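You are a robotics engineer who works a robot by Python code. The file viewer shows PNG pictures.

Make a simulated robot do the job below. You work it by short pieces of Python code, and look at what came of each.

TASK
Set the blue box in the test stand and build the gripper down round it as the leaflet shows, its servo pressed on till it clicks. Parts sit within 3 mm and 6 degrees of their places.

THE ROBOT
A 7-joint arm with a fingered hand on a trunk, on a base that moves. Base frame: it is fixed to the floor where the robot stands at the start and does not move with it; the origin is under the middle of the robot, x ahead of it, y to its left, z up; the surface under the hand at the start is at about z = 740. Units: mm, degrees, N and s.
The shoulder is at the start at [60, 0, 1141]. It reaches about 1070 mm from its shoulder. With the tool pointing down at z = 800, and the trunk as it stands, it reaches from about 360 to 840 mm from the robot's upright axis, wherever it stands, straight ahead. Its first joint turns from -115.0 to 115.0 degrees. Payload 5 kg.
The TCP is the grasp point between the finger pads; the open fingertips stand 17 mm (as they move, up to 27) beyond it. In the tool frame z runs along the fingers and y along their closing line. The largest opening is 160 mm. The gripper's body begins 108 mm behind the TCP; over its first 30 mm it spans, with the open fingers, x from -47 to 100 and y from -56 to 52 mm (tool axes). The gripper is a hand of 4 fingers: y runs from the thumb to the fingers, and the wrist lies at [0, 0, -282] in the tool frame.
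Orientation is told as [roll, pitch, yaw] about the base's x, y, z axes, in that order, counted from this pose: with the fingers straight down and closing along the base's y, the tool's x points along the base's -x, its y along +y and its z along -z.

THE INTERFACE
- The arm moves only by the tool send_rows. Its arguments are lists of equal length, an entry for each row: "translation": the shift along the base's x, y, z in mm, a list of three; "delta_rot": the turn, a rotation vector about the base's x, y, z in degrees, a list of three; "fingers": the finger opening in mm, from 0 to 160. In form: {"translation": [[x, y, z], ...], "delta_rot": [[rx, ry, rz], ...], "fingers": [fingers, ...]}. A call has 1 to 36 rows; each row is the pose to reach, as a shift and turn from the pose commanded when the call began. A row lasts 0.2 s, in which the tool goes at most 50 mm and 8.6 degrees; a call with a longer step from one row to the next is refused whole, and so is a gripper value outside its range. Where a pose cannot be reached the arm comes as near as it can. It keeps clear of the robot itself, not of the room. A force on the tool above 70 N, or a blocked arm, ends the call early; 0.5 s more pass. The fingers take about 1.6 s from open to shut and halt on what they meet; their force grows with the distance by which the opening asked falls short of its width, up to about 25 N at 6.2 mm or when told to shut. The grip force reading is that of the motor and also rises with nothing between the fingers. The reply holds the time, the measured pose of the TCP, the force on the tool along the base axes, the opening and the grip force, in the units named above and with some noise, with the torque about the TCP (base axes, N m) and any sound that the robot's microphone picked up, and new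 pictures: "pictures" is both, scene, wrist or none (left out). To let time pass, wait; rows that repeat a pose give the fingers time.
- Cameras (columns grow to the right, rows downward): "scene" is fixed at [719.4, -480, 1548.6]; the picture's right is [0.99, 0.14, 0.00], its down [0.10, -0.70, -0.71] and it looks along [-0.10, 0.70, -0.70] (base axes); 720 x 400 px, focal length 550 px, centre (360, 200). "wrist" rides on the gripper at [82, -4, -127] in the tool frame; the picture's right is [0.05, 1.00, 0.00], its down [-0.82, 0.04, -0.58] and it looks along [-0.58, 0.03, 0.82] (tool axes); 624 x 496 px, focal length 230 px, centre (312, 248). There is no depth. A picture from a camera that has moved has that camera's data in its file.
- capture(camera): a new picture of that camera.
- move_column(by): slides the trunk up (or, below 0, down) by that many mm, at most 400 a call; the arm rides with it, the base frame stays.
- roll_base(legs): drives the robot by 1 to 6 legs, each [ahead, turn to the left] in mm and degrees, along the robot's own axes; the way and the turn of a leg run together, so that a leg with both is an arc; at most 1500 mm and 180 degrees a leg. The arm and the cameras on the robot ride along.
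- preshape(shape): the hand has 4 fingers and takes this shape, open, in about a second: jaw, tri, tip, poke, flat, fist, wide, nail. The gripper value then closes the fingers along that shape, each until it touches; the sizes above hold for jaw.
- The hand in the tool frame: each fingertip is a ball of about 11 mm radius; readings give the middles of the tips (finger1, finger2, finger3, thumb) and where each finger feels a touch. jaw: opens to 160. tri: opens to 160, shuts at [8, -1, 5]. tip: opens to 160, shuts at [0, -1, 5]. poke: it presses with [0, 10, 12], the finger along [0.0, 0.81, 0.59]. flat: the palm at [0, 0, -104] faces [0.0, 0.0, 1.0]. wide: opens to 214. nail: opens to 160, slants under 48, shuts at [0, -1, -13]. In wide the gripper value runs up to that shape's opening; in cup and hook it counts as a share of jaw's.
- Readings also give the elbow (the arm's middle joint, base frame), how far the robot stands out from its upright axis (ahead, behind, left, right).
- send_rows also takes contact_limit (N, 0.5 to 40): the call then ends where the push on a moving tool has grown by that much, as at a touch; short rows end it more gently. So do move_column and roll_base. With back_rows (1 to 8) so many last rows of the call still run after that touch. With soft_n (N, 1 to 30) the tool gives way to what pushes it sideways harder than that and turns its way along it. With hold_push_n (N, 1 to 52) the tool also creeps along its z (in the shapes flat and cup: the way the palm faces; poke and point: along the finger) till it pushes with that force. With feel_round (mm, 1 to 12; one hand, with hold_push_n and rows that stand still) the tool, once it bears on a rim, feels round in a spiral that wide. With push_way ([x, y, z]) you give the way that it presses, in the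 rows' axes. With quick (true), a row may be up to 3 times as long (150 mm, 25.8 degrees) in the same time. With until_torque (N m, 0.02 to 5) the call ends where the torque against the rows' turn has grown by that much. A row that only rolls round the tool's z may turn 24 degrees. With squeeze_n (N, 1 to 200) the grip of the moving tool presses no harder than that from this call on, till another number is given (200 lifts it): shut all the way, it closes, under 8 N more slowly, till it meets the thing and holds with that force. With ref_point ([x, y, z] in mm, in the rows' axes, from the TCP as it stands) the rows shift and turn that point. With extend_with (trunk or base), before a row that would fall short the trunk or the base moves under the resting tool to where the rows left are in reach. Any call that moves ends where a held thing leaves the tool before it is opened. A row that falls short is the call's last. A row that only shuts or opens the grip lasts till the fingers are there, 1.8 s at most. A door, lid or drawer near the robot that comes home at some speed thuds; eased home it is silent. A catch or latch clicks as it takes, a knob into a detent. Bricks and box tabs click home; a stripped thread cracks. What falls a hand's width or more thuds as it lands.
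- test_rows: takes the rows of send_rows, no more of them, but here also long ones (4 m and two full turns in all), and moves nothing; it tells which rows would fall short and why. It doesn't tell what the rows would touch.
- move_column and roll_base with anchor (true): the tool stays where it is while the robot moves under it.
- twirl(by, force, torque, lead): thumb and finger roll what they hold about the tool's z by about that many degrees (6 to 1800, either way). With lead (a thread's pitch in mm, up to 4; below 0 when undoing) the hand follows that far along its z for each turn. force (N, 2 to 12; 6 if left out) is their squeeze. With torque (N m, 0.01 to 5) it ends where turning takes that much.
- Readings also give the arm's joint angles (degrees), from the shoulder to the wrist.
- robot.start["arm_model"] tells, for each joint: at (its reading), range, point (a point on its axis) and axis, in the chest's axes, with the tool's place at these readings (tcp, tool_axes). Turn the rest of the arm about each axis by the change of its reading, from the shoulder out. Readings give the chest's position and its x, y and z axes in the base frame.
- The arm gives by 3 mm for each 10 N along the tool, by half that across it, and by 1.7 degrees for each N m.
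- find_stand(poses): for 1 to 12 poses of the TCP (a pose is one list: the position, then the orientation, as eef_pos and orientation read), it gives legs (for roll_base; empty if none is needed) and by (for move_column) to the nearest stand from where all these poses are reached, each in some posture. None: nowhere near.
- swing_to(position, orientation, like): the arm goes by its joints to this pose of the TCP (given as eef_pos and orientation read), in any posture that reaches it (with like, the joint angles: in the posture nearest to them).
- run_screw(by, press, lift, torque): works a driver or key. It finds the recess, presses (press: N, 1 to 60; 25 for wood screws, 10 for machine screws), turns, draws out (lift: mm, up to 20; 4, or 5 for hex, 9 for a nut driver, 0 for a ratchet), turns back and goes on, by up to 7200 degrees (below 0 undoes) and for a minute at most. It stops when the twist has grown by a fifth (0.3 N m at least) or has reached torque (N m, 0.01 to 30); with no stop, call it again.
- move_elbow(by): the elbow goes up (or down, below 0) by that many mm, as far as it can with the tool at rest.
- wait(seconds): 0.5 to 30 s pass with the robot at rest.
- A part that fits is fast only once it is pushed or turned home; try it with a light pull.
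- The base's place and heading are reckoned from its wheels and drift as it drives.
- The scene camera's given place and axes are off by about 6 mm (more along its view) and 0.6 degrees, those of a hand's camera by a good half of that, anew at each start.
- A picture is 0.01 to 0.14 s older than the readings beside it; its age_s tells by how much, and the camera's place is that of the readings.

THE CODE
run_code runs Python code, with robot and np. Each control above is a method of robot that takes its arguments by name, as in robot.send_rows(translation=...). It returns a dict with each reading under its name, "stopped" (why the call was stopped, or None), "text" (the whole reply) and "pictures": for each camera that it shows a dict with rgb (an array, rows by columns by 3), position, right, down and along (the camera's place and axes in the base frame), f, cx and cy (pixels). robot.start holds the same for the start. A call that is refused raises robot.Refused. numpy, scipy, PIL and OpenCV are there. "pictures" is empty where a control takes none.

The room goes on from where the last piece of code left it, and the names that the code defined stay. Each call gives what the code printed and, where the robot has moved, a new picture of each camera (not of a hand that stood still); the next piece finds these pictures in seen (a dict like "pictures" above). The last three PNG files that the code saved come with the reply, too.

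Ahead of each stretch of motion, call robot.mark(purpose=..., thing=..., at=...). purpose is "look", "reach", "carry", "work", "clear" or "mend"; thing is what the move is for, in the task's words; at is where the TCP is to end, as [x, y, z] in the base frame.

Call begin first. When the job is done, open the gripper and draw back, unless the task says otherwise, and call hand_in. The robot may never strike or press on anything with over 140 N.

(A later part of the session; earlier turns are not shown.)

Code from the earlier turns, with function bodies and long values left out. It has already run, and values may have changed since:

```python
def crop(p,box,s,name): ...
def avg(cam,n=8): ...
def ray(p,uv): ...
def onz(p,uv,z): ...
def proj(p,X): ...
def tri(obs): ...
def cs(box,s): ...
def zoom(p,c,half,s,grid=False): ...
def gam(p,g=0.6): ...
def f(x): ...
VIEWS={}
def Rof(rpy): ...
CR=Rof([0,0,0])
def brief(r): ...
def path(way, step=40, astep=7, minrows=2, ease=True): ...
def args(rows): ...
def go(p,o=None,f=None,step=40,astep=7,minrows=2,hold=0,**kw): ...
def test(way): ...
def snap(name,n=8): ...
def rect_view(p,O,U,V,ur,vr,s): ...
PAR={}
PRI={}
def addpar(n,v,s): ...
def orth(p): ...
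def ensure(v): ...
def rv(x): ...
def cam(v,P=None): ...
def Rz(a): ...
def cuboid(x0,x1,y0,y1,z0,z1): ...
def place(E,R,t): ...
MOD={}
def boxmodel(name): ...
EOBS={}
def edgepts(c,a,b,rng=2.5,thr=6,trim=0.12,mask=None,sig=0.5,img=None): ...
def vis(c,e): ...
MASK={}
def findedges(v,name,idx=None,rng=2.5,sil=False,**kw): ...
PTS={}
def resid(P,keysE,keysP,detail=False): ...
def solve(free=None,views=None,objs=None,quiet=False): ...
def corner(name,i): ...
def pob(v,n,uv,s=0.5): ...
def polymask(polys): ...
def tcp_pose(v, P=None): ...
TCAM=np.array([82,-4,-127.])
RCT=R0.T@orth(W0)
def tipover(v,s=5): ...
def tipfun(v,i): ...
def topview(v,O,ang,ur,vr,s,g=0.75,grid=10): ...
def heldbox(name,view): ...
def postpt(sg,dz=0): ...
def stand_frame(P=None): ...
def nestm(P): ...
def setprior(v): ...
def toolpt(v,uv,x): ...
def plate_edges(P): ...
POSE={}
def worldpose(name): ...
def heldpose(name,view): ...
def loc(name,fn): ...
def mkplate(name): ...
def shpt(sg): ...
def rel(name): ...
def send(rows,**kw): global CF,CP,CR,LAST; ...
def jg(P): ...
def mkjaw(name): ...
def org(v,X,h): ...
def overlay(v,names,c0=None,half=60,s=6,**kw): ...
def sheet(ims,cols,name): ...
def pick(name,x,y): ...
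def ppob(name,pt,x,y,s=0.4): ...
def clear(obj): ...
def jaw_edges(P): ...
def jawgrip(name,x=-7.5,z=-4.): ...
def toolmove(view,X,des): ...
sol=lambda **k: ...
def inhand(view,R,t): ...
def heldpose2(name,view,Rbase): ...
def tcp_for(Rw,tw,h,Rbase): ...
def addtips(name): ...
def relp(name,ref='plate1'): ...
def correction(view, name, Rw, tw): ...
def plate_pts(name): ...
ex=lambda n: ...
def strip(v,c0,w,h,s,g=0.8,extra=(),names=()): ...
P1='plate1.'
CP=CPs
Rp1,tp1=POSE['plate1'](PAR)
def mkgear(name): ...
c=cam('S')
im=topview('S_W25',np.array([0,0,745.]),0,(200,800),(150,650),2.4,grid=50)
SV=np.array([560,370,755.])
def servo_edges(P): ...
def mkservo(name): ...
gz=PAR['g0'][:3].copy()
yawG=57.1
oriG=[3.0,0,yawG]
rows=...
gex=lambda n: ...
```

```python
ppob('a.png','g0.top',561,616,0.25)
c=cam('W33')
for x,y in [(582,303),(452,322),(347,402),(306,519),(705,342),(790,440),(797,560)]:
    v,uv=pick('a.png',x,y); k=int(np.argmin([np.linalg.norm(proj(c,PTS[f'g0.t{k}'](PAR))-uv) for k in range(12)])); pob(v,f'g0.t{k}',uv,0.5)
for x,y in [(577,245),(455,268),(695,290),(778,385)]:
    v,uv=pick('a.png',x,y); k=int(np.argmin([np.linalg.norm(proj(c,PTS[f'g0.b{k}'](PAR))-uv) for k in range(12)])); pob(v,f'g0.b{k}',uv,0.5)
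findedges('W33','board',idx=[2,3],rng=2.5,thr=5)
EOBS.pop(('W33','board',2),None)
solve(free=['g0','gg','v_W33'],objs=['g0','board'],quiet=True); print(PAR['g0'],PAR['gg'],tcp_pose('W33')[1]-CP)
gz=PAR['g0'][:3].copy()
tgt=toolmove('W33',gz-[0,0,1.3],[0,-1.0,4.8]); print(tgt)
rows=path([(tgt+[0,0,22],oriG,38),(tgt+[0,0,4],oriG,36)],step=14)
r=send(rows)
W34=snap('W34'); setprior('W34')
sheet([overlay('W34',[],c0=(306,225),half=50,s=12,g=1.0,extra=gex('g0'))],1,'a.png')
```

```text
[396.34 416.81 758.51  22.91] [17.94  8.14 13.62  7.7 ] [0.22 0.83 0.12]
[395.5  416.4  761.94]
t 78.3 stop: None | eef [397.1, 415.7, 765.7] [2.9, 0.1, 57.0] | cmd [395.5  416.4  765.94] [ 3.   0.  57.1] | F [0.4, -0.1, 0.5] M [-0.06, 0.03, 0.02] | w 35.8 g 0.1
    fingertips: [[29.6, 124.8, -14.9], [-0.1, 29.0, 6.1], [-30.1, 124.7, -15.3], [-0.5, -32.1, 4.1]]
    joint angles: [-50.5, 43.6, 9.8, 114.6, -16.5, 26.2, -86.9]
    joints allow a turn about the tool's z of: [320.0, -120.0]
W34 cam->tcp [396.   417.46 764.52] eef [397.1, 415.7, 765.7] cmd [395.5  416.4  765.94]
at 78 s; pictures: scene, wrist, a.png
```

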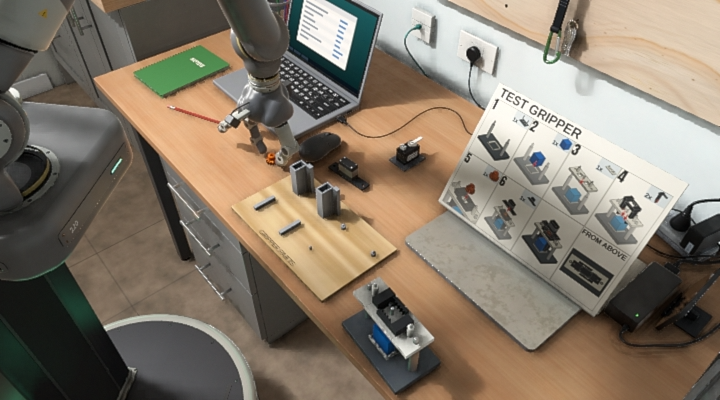

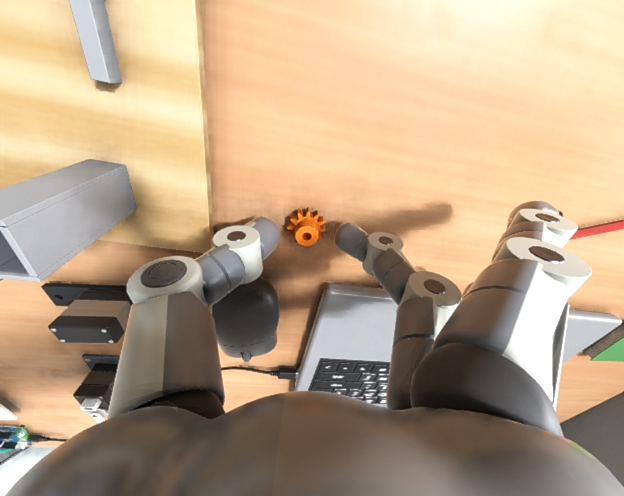

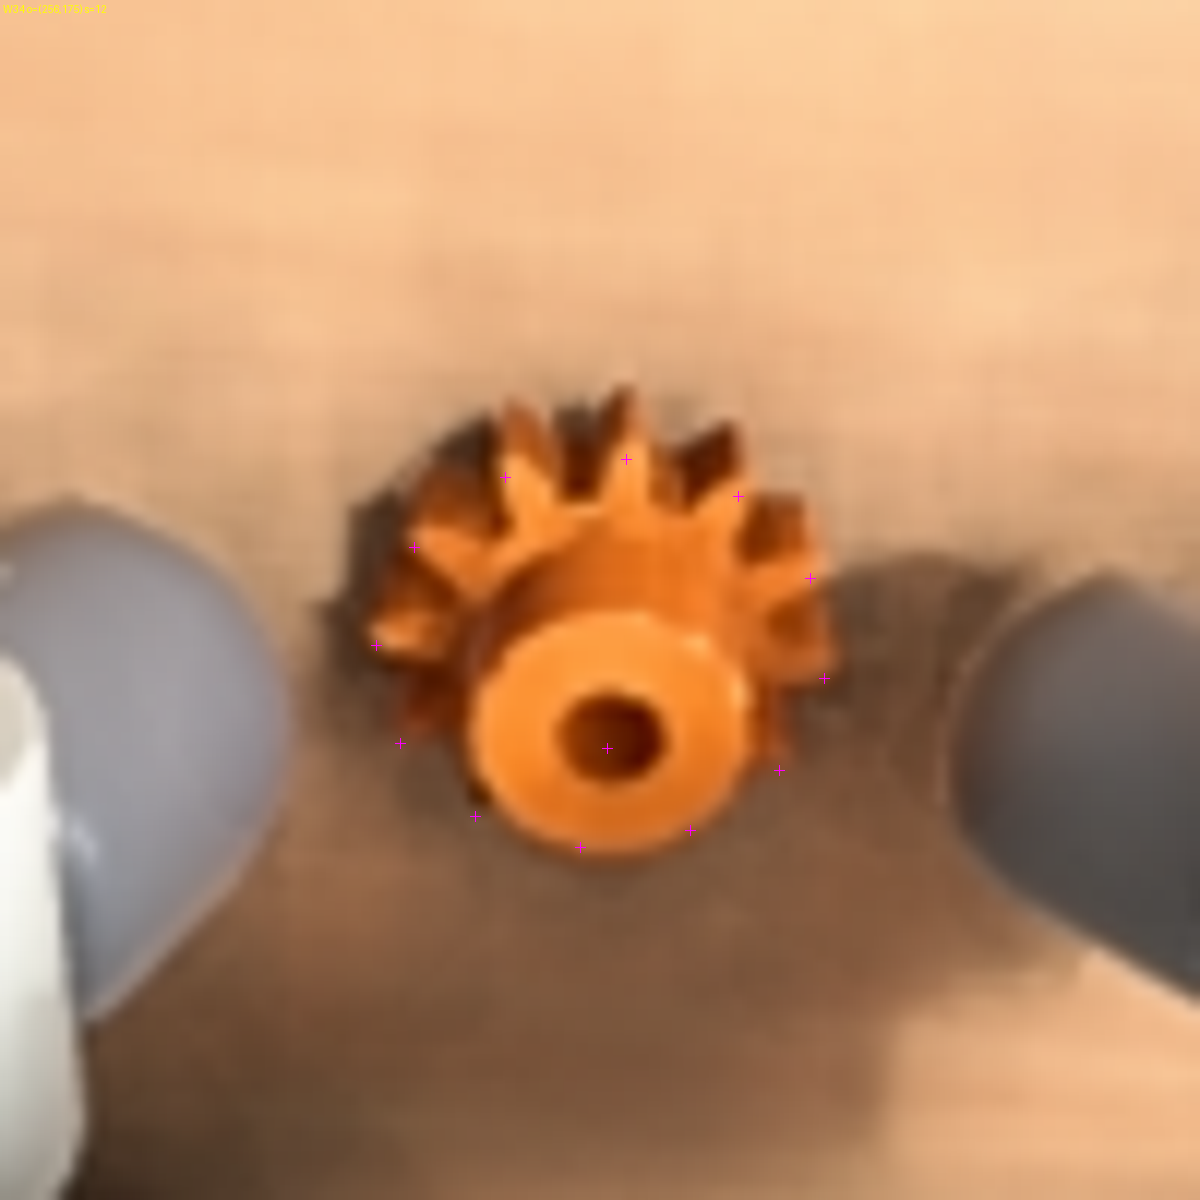

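```python
ppob('a.png','g0.top',611,738,0.25)
solve(free=['v_W34'],views=['W34'],quiet=True); Rt,t=tcp_pose('W34'); print(t-CP,Rt.T@(gz-t))
tgt=toolmove('W34',gz-[0,0,1.3],[0,-1.2,4.8]); print(tgt)
r=send([((CP+tgt)/2,CR,33.),(tgt,CR,30.),(tgt,CR,28.),(tgt,CR,0.)],squeeze_n=9)
W35=snap('W35'); setprior('W35')
sheet([overlay('W35',[],c0=(306,225),half=50,s=12,g=1.0,extra=gex('g0'))],1,'a.png')
```

```text
[ 0.77  0.4  -0.12] [-0.08 -0.42  7.29]
[394.78 416.95 762.19]
t 80.2 stop: None | eef [396.8, 417.3, 763.9] [3.0, 0.1, 56.9] | cmd [394.78 416.95 762.19] [ 3.   0.  57.1] | F [0.2, 0.3, 3.5] M [-0.01, 0.0, 0.02] | w 17.6 g 6.0
    mean force: [-0.11, -0.08, 1.58]
    fingertips: [[30.5, 115.0, -5.7], [0.1, 14.9, 4.6], [-30.3, 115.8, -7.8], [0.1, -21.5, 2.8]]
    touch: [-, [-0.2, 10.1, 9.8], -, [2.4, -15.0, 12.5]]
    joint angles: [-50.5, 44.0, 9.7, 114.5, -16.5, 25.8, -86.7]
    joints allow a turn about the tool's z of: [320.0, -120.0]
W35 cam->tcp [397.45 417.42 763.74] eef [396.8, 417.3, 763.9] cmd [394.78 416.95 762.19]
at 80 s; pictures: scene, wrist, a.png
```

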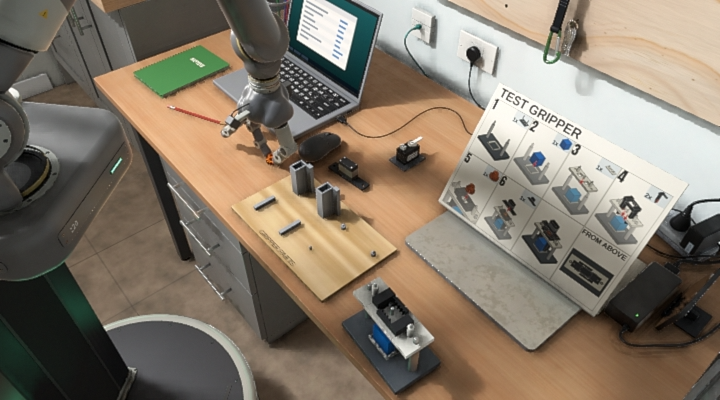

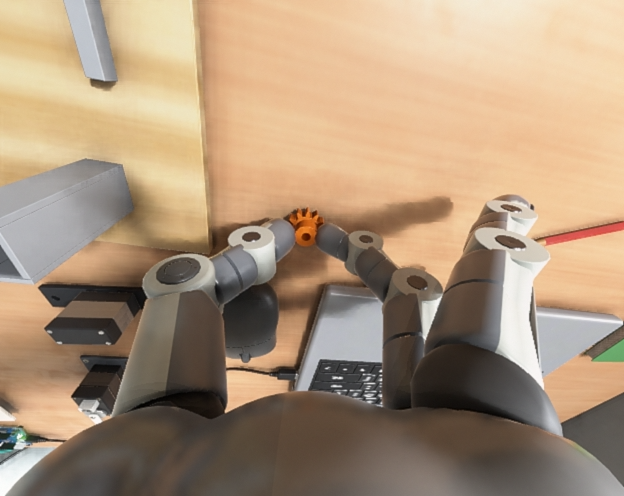

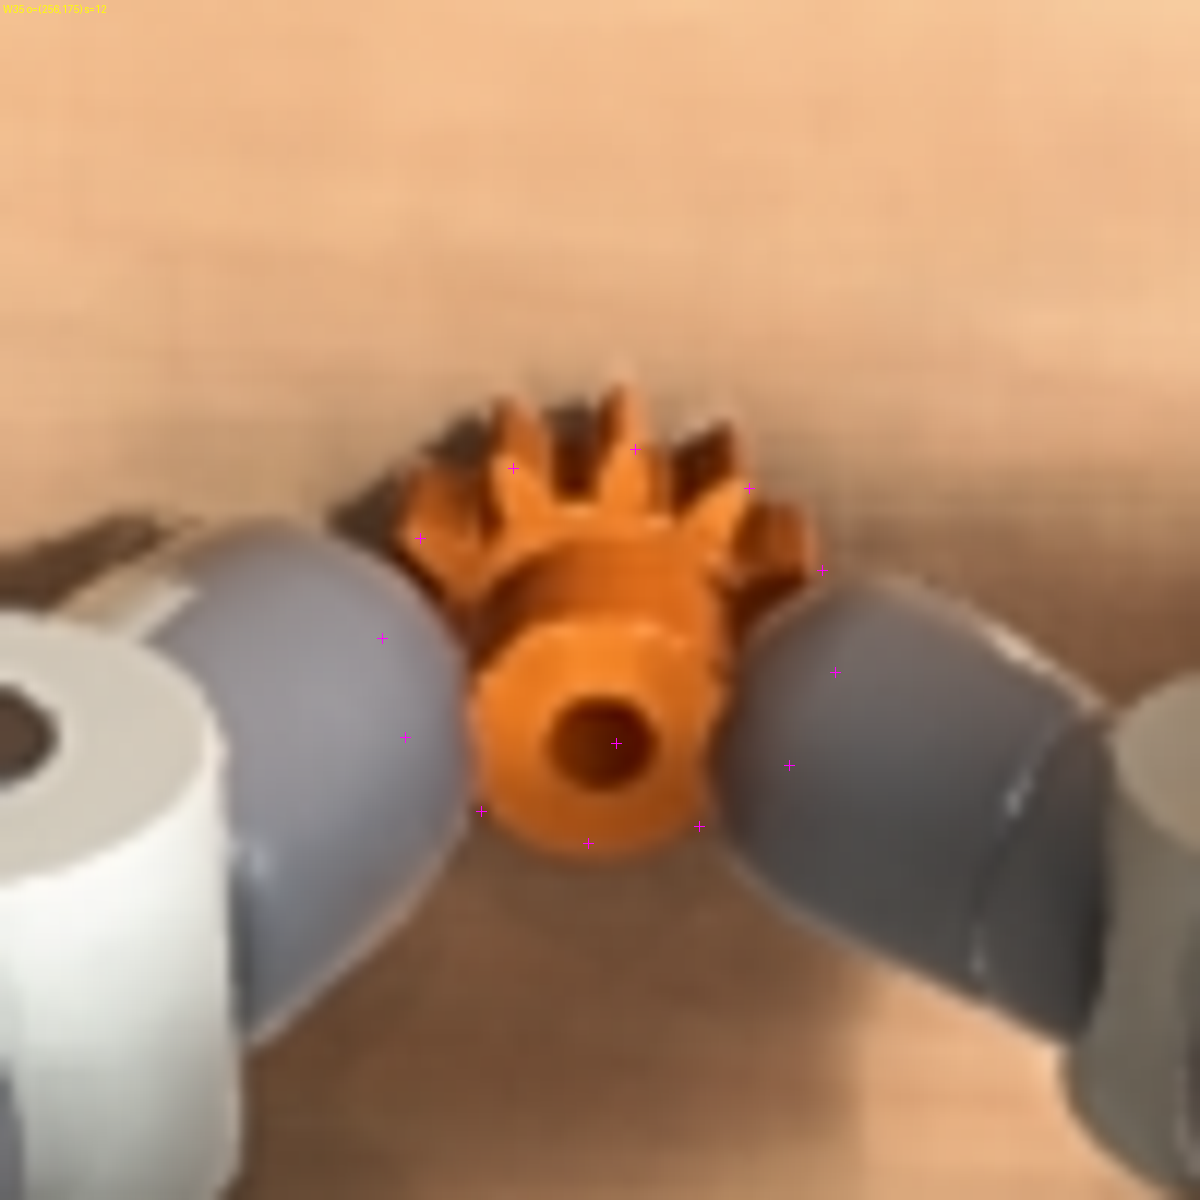

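```python
robot.mark(purpose="carry",thing="orange gear",at=[701,0,853])
p0=CP.copy()
r=send([(p0+[0,0,z],CR,0.) for z in (1.5,3,5,9,16,26,36,42)])
W36=snap('W36'); setprior('W36')
sheet([overlay(v,[],c0=(306,225),half=36,s=13,g=1.0) for v in('W35','W36')],2,'a.png')
sheet([overlay('S_W36',[],c0=CP-[0,0,10],half=25,s=20,g=.8)],1,'b.png')
```

```text
t 82.3 stop: None | eef [396.3, 417.3, 803.9] [3.0, 0.1, 56.9] | cmd [394.78 416.95 804.19] [ 3.   0.  57.1] | F [-0.6, -0.6, 0.3] M [0.0, 0.0, 0.0] | w 15.2 g 7.7
    fingertips: [[29.7, 97.5, 3.7], [-0.4, 14.1, 5.1], [-30.1, 95.2, 4.0], [0.5, -19.6, 2.7]]
    touch: [-, [0.2, 10.2, 12.1], -, [1.9, -10.7, 7.1]]
    joint angles: [-50.2, 38.7, 10.3, 115.7, -15.5, 30.4, -89.5]
    joints allow a turn about the tool's z of: [300.0, -110.0]
W36 cam->tcp [395.15 417.52 804.04] eef [396.3, 417.3, 803.9] cmd [394.78 416.95 804.19]
at 82 s; pictures: scene, wrist, a.png, b.png
```

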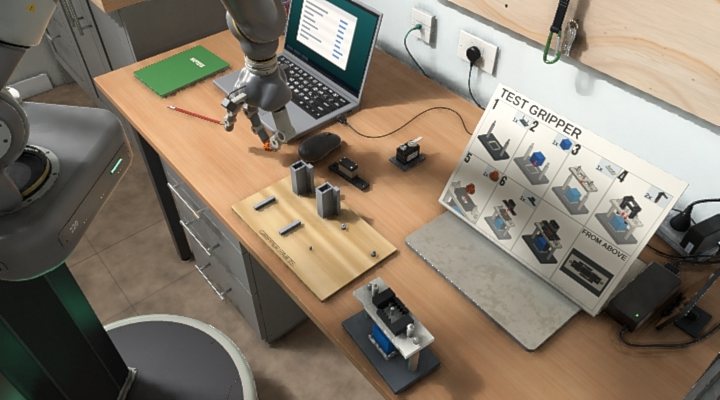

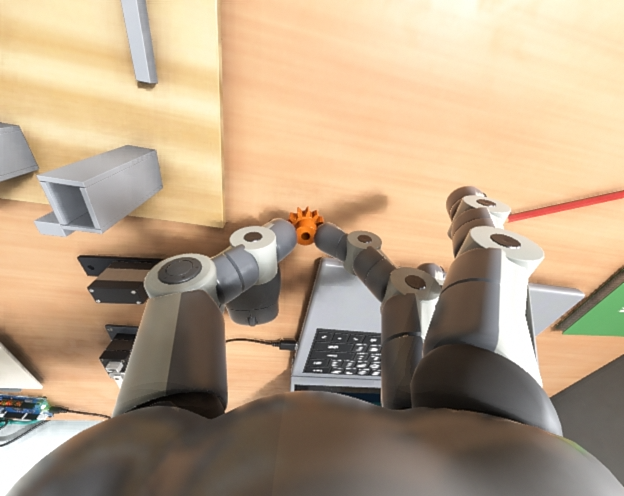

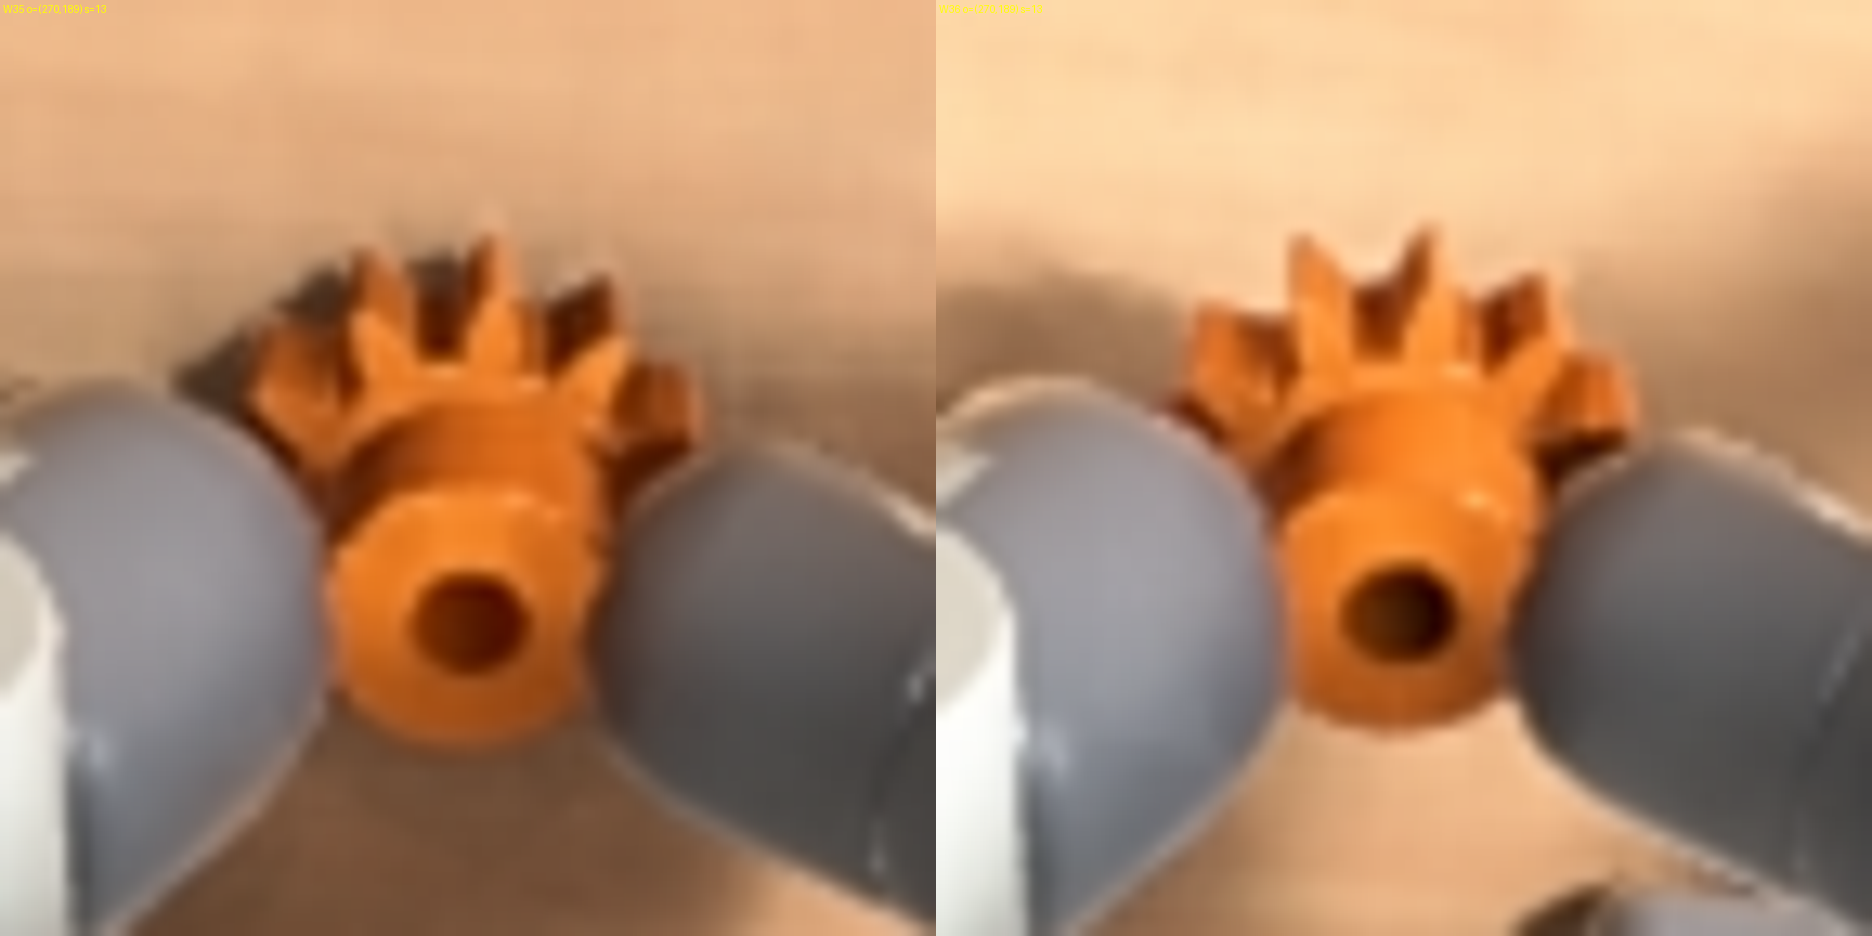

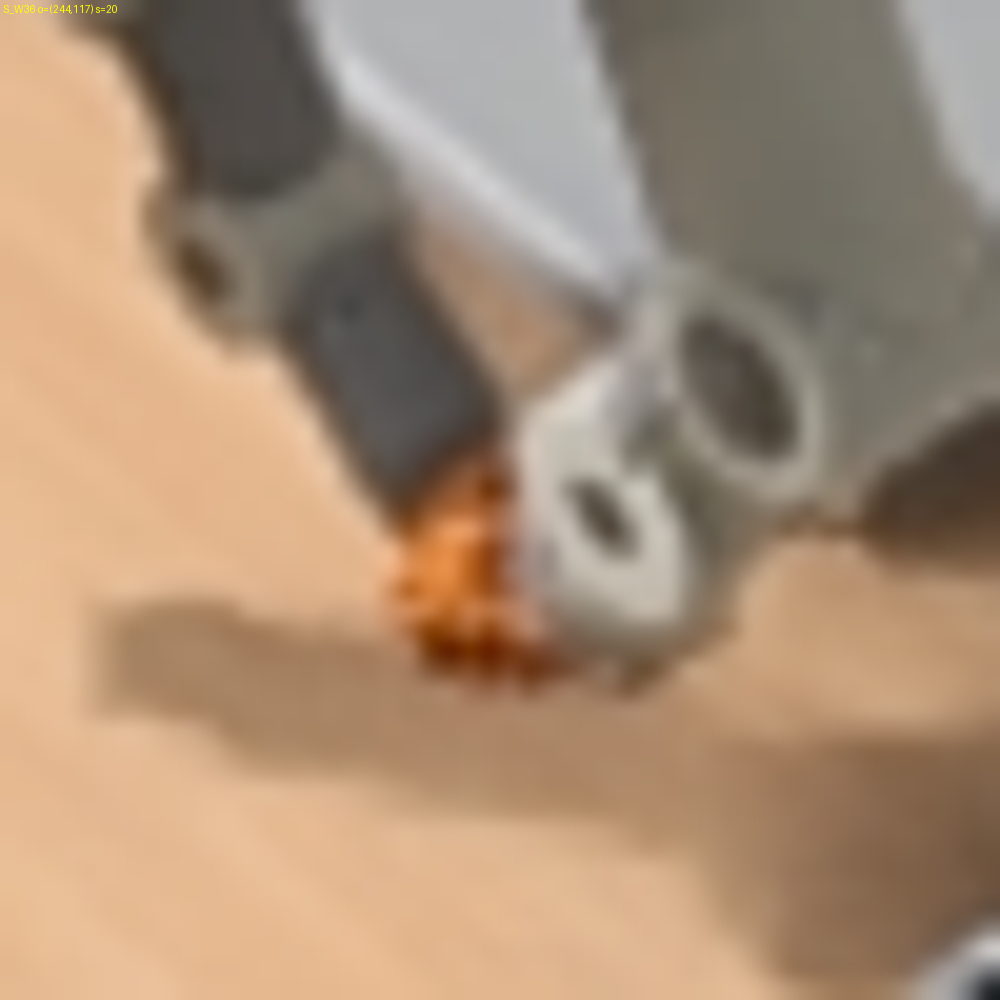

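```python
A35=[(495,237,'b'),(372,250,'b'),(610,274,'b'),(500,293,'t'),(365,315,'t'),(632,340,'t'),(255,375,'t')]
ppob('a.png','g0.top',470,623,0.25)
c=cam('W35')
def nearest(name,kind,v,uv): return int(np.argmin([np.linalg.norm(proj(cam(v),PTS[f'{name}.{kind}{k}'](PAR))-uv) for k in range(12)]))
for x,y,kd in A35:
    v,uv=pick('a.png',x,y); pob(v,f'g0.{kd}{nearest("g0",kd,v,uv)}',uv,0.5)
PRI['v_W35']=(np.zeros(6),np.array([1.5,1.5,.6,.12,.12,.12])); PRI['v_W35'][0][:3]=(np.array(VIEWS['W35']['last']['eef_pos'])-(VIEWS['W35']['position']-VIEWS['W35']['Rm']@RCT.T@TCAM))*0.5
solve(free=['v_W35','gg'],objs=['g0'],quiet=True); print(PAR['gg'])
hg=inhand('W35',*POSE['g0'](PAR)); print(hg)
Rt,t=tcp_pose('W35'); Rgb=Rz(PAR['g0'][3]-57.0)
hg=inhand('W35',POSE['g0'](PAR)[0]@Rgb.T,PAR['g0'][:3]); hg[2]+=0.8; print(hg)
# wanted gear heading: tooth at 86.2 deg in the plate frame, the nearest to the hand square on the plate
want=PAR['plate1'][3]+86.2; cur=PAR['plate1'][3]+(PAR['g0'][3]-57.0); want+=30*np.round((cur-want)/30); print(cur,want)
Rg=Rz(want)
pT,oT=tcp_for(Rg,tp1+[0,0,18.5],hg,Rgb); print(pT,oT.as_euler('xyz',degrees=True))
rows=path([(CP+[5,-8,55],oriG,0),([470,320,895],[3,0,35],0),([670,45,905],[3,0,-40],0),(pT+[0,0,42],oT,0),(pT+[0,0,21],oT,0)],step=36,astep=7)
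print(len(rows),robot.test_rows(**args(rows))['text'])
r=send(rows)
W37=snap('W37'); setprior('W37')
addpar('hg37',hg,[1,1,1,4,4,3]); heldpose2('hg37','W37',Rgb); mkgear('hg37')
sheet([overlay('W37',['j1','j2'],c0=(308,195),half=90,s=8,g=0.7,extra=ex('plate1')+gex('hg37'))],1,'a.png')
sheet([overlay('W37',[],c0=(308,195),half=90,s=8,g=0.7)],1,'b.png')
sheet([overlay(v,[],c0=(306,225),half=36,s=13,g=1.0) for v in('W35','W37')],2,'c.png')
```

```text
[17.81  7.74 13.72  7.7 ]
[  1.26  -0.63   5.05  -2.92  -1.01 -34.15]
[ 1.26 -0.63  5.85 -3.04 -0.11 -0.07]
-81.33614854970268 -81.04925914319674
[701.98  -1.14 853.54] [  3.04   0.11 -46.89]
20 every row is in reach
fingertips at the last pose, as now bent (base frame): [[753.0, 88.0, 875.0], [713.0, 9.0, 870.0], [793.0, 42.0, 875.0], [689.0, -14.0, 870.0]]
t 86.7 stop: None | eef [701.9, -1.1, 874.4] [3.4, 0.1, -46.6] | cmd [701.98  -1.14 874.54] [  3.04   0.11 -46.89] | F [0.2, 0.1, -0.9] M [0.0, -0.01, 0.0] | w 14.8 g 8.7
    fingertips: [[30.7, 94.8, 3.6], [-0.4, 14.1, 5.1], [-30.1, 95.2, 4.0], [0.5, -19.6, 2.7]]
    touch: [-, [0.1, 10.3, 12.9], -, [1.8, -11.1, 6.6]]
    joint angles: [-11.3, 35.6, -15.8, 106.5, 7.3, 44.4, -71.1]
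    joints allow a turn about the tool's z of: [320.0, -150.0]
W37 cam->tcp [703.46  -1.2  874.32] eef [701.9, -1.1, 874.4] cmd [701.98  -1.14 874.54]
at 87 s; pictures: scene, wrist, a.png, b.png, c.png
```

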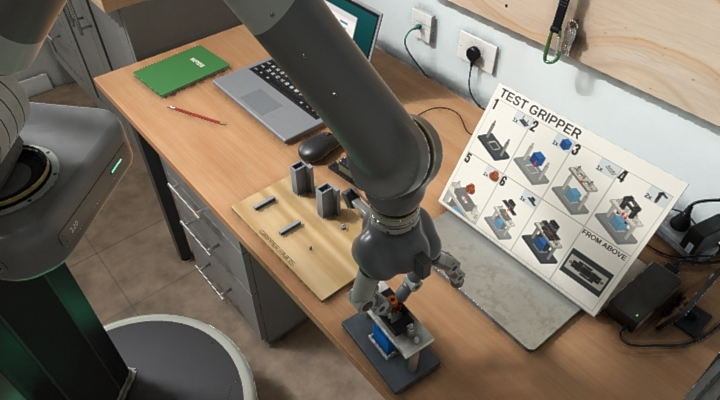

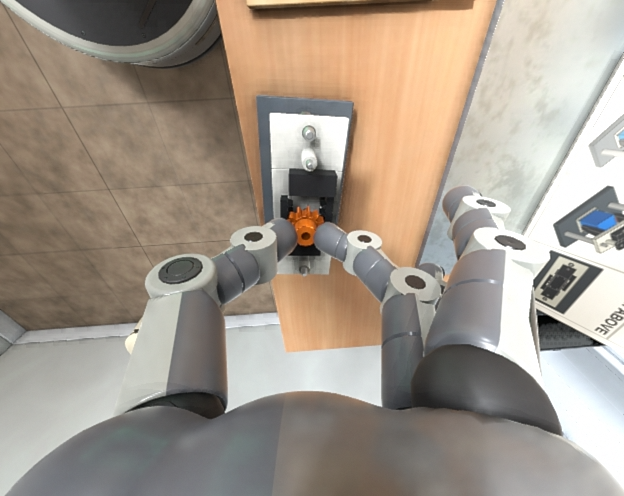

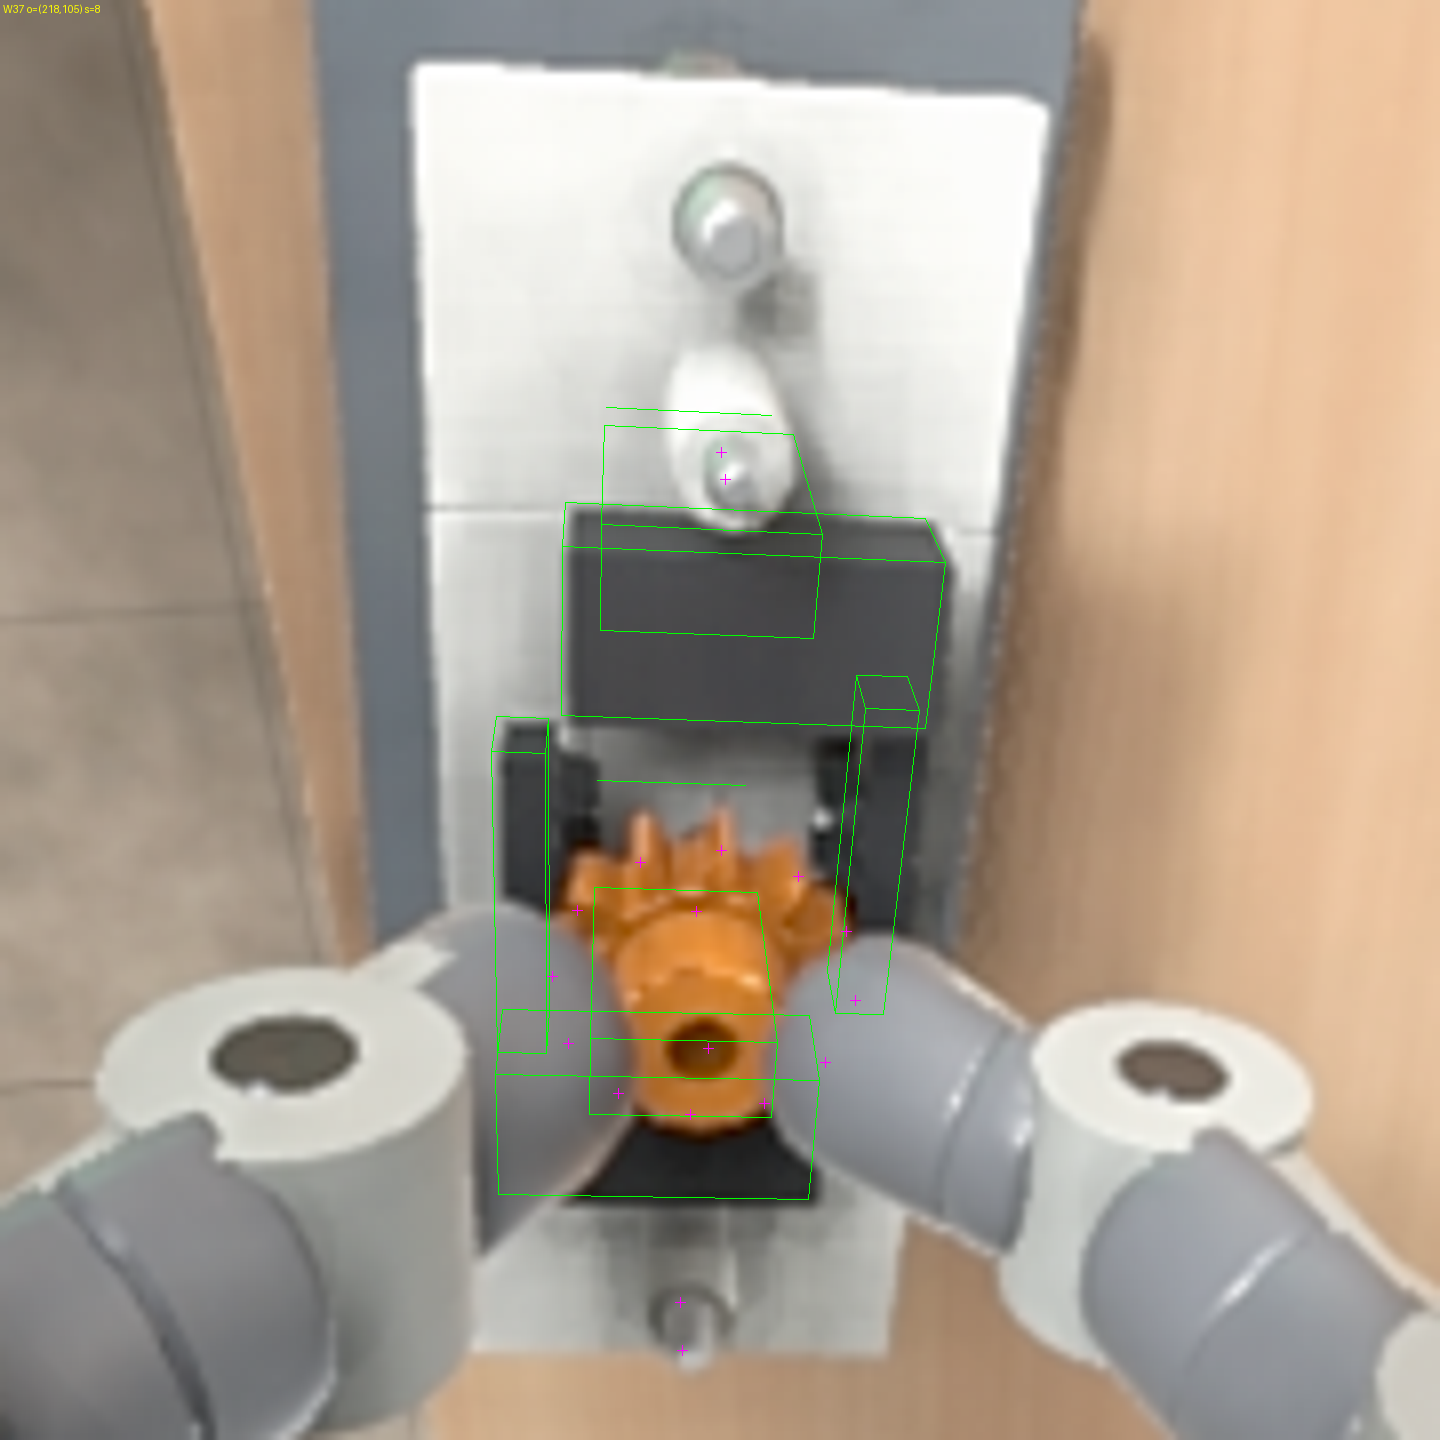

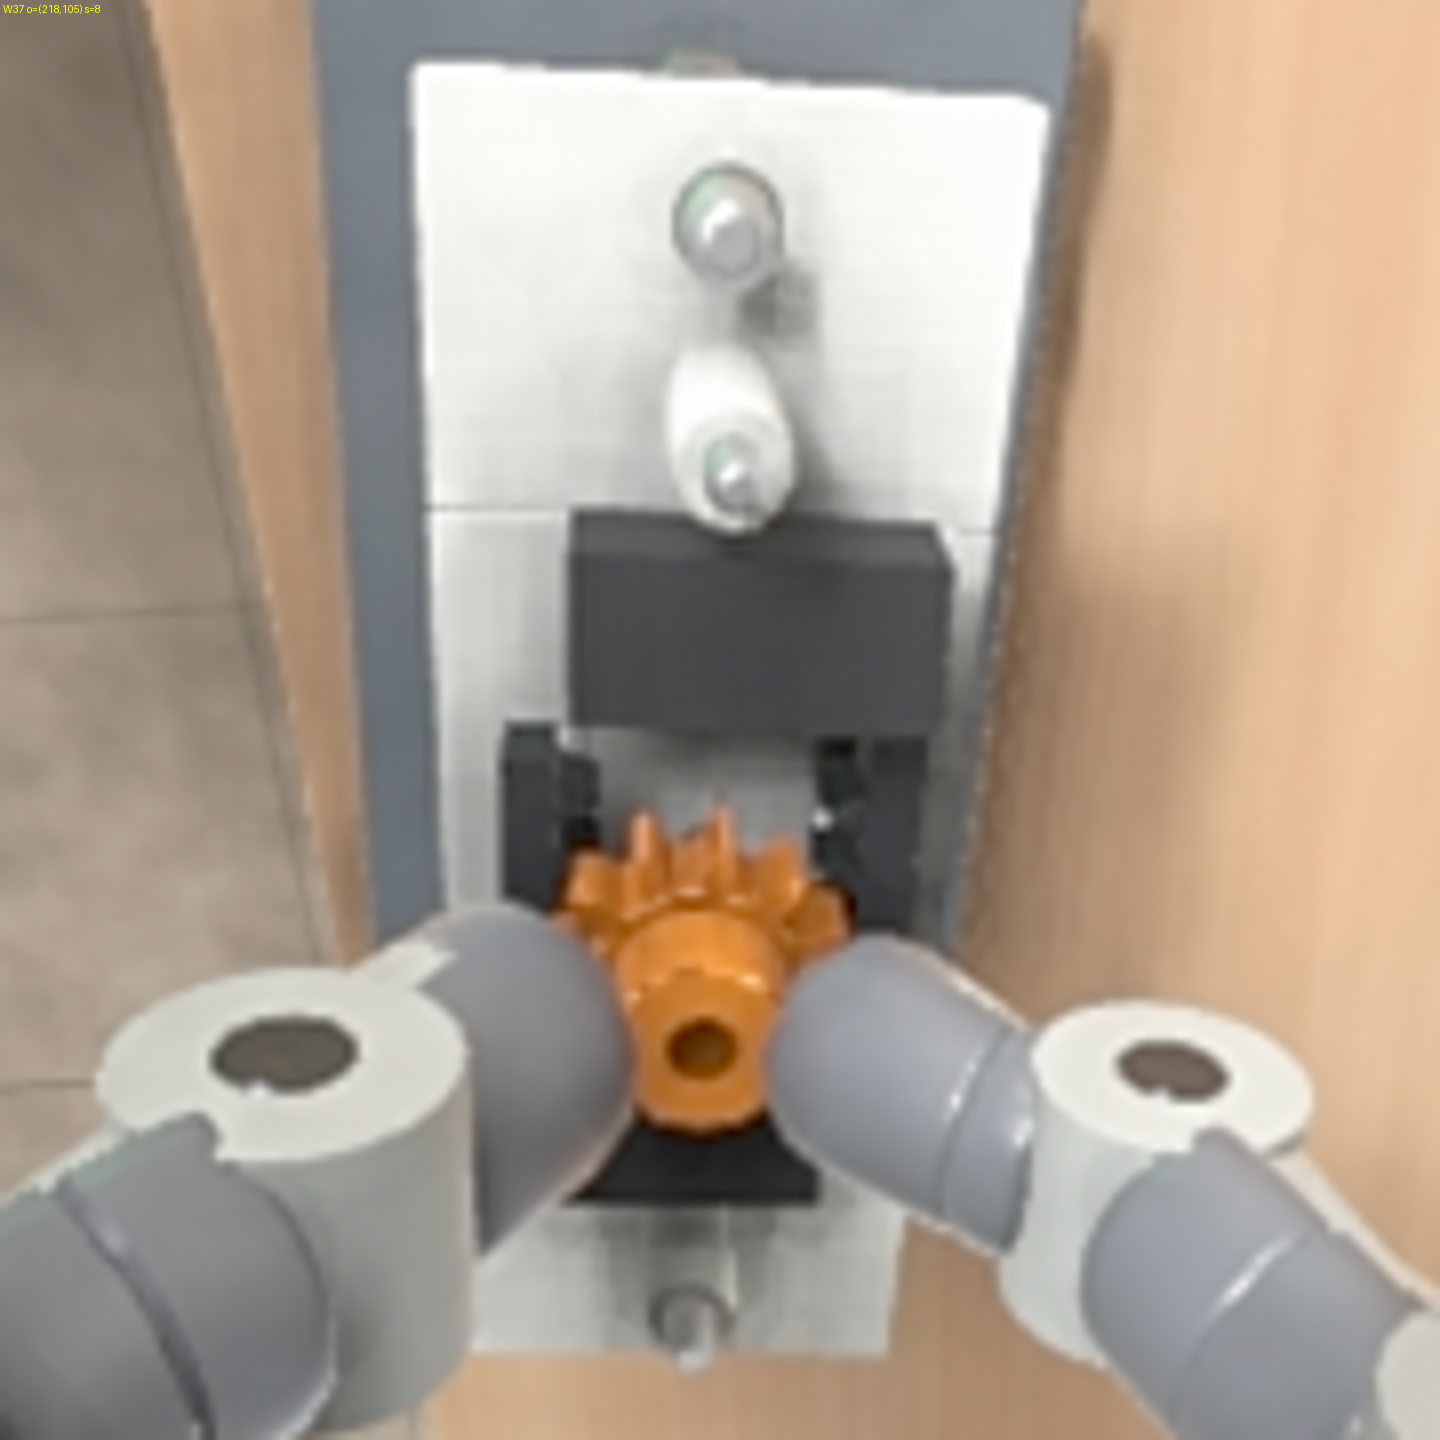

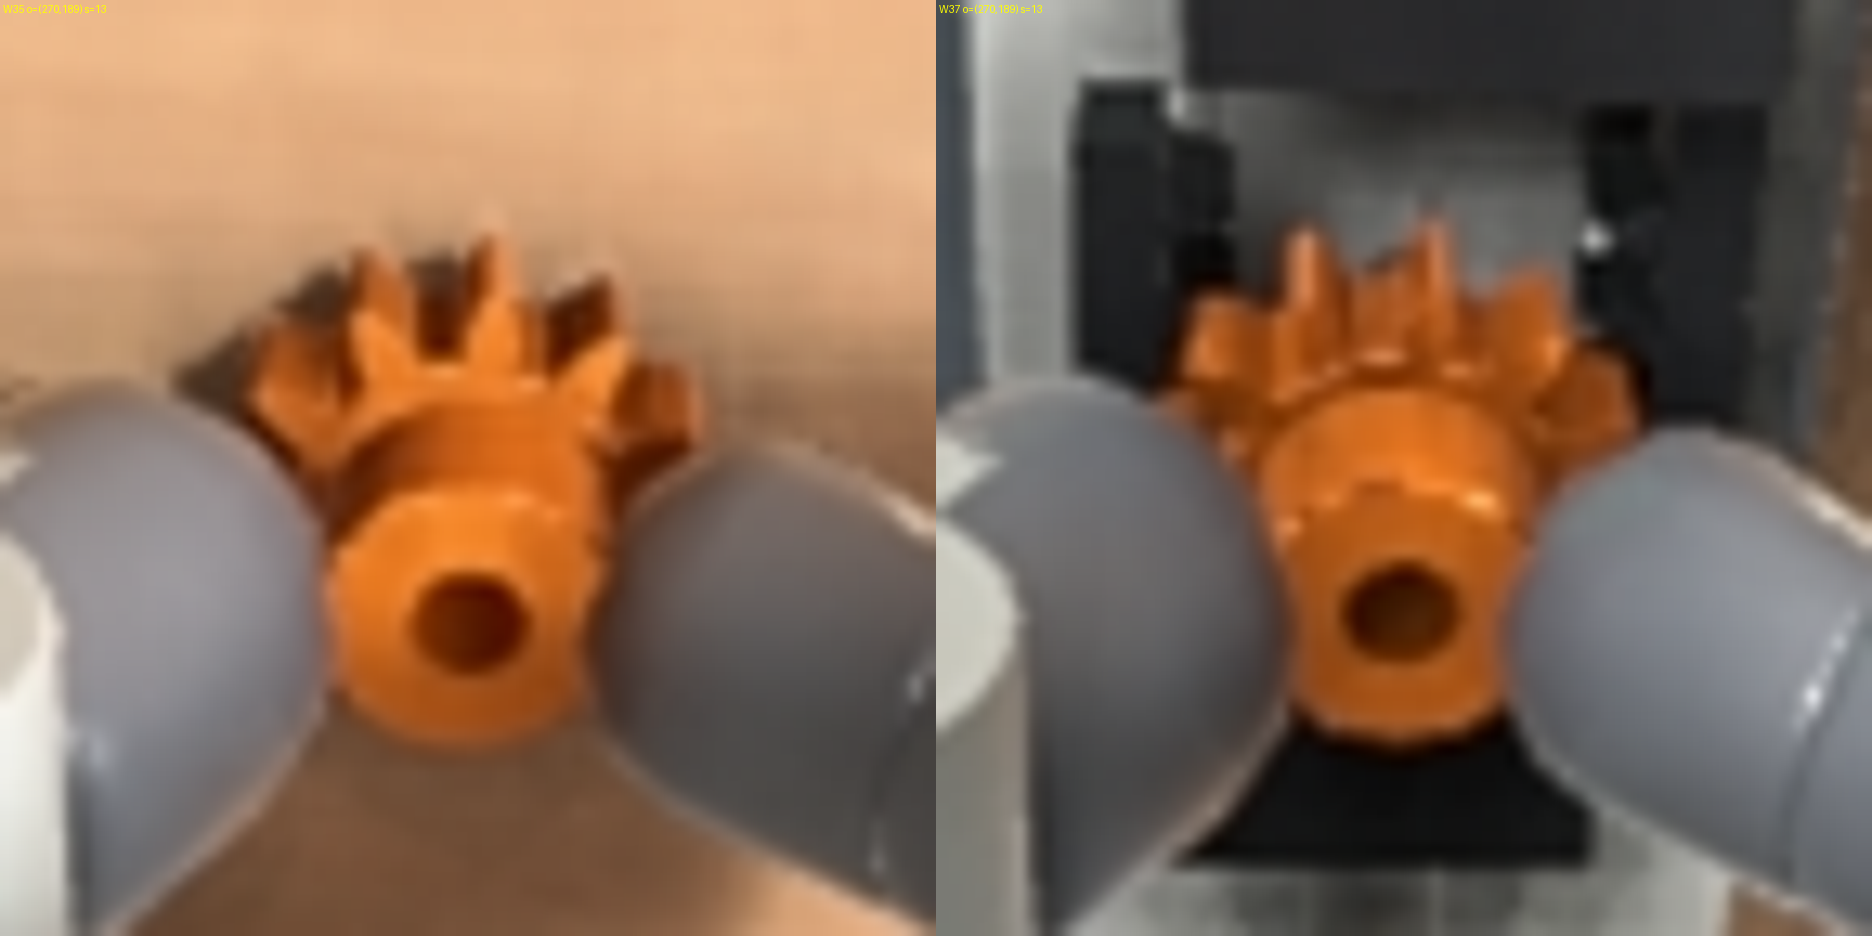

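```python
ppob('c.png','hg37.top',1400,612,0.25)
for x,y in [(1430,228),(1302,236),(1541,272),(1200,305)]:
    v,uv=pick('c.png',x,y); pob(v,f'hg37.b{nearest("hg37","b",v,uv)}',uv,0.5)
for n,x,y,s in [('posts.1',731,240,.35),(P1+'stm',735,485,.35),(P1+'shm',732,465,.5),(P1+'stp',690,1356,.6),(P1+'2',887,1358,.5),
   ('j1.0',568,549,.4),('j1.3',955,568,.4),('j1.1',569,722,.35),('j1.4',573,509,.35),('j1.7',935,525,.4),('j2.0',817,1207,.4),('j2.30',505,721,.35),('j2.29',555,723,.35)]: ppob('b.png',n,x,y,s)
EOBS[('W37','plate1',15)]=np.array([pick('b.png',x,y)[1] for x,y in((450,507),(540,510),(975,531))])
MASK['W37']=polymask([[(230,215),(285,215),(285,270),(230,270)],[(330,170),(400,170),(400,260),(330,260)]]); c=cam('W37'); E=MOD['plate1'](PAR)
for i in(0,2): EOBS[('W37','plate1',i)]=edgepts(c,E[i][0],E[i][1],rng=2,mask=MASK['W37'])
PRI['hg37']=(hg,np.array([.7,.7,.5,2,2,2]))
solve(free=['v_W37','hg37'],views=['W37']); print(relp('hg37'),tcp_pose('W37')[1]-CP)
R,t=POSE['hg37'](PAR); print('bottom centre',Rp1.T@(t+R@np.array([0,0,-18.])-tp1))
pT,oT=correction('W37','hg37',Rg,tp1+[0,0,18.3]); print(pT,oT.as_euler('xyz',degrees=True))
sheet([overlay('W37',['j1','j2'],c0=(308,195),half=90,s=8,g=0.7,extra=ex('plate1')+gex('hg37'))],1,'a.png')
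```

```text
v_W37 [-1.59 -0.29 -0.34 -0.01  0.13 -0.01] +- [0.29 0.29 0.33 0.1  0.1  0.08]
hg37 [ 1.24 -1.24  5.84 -2.62  0.92 -2.26] +- [0.31 0.16 0.45 1.08 1.13 1.32]
cost 16.962243111152805 bad: []
(array([-0.  , -1.03, 38.76]), array([ -0.14,   1.34, -35.58])) [-0.34 -0.28 -0.71]
bottom centre [-0.37 -0.82 20.77]
[702.71  -0.26 854.09] [  2.36  -1.06 -45.1 ]
at 87 s; pictures: a.png
```

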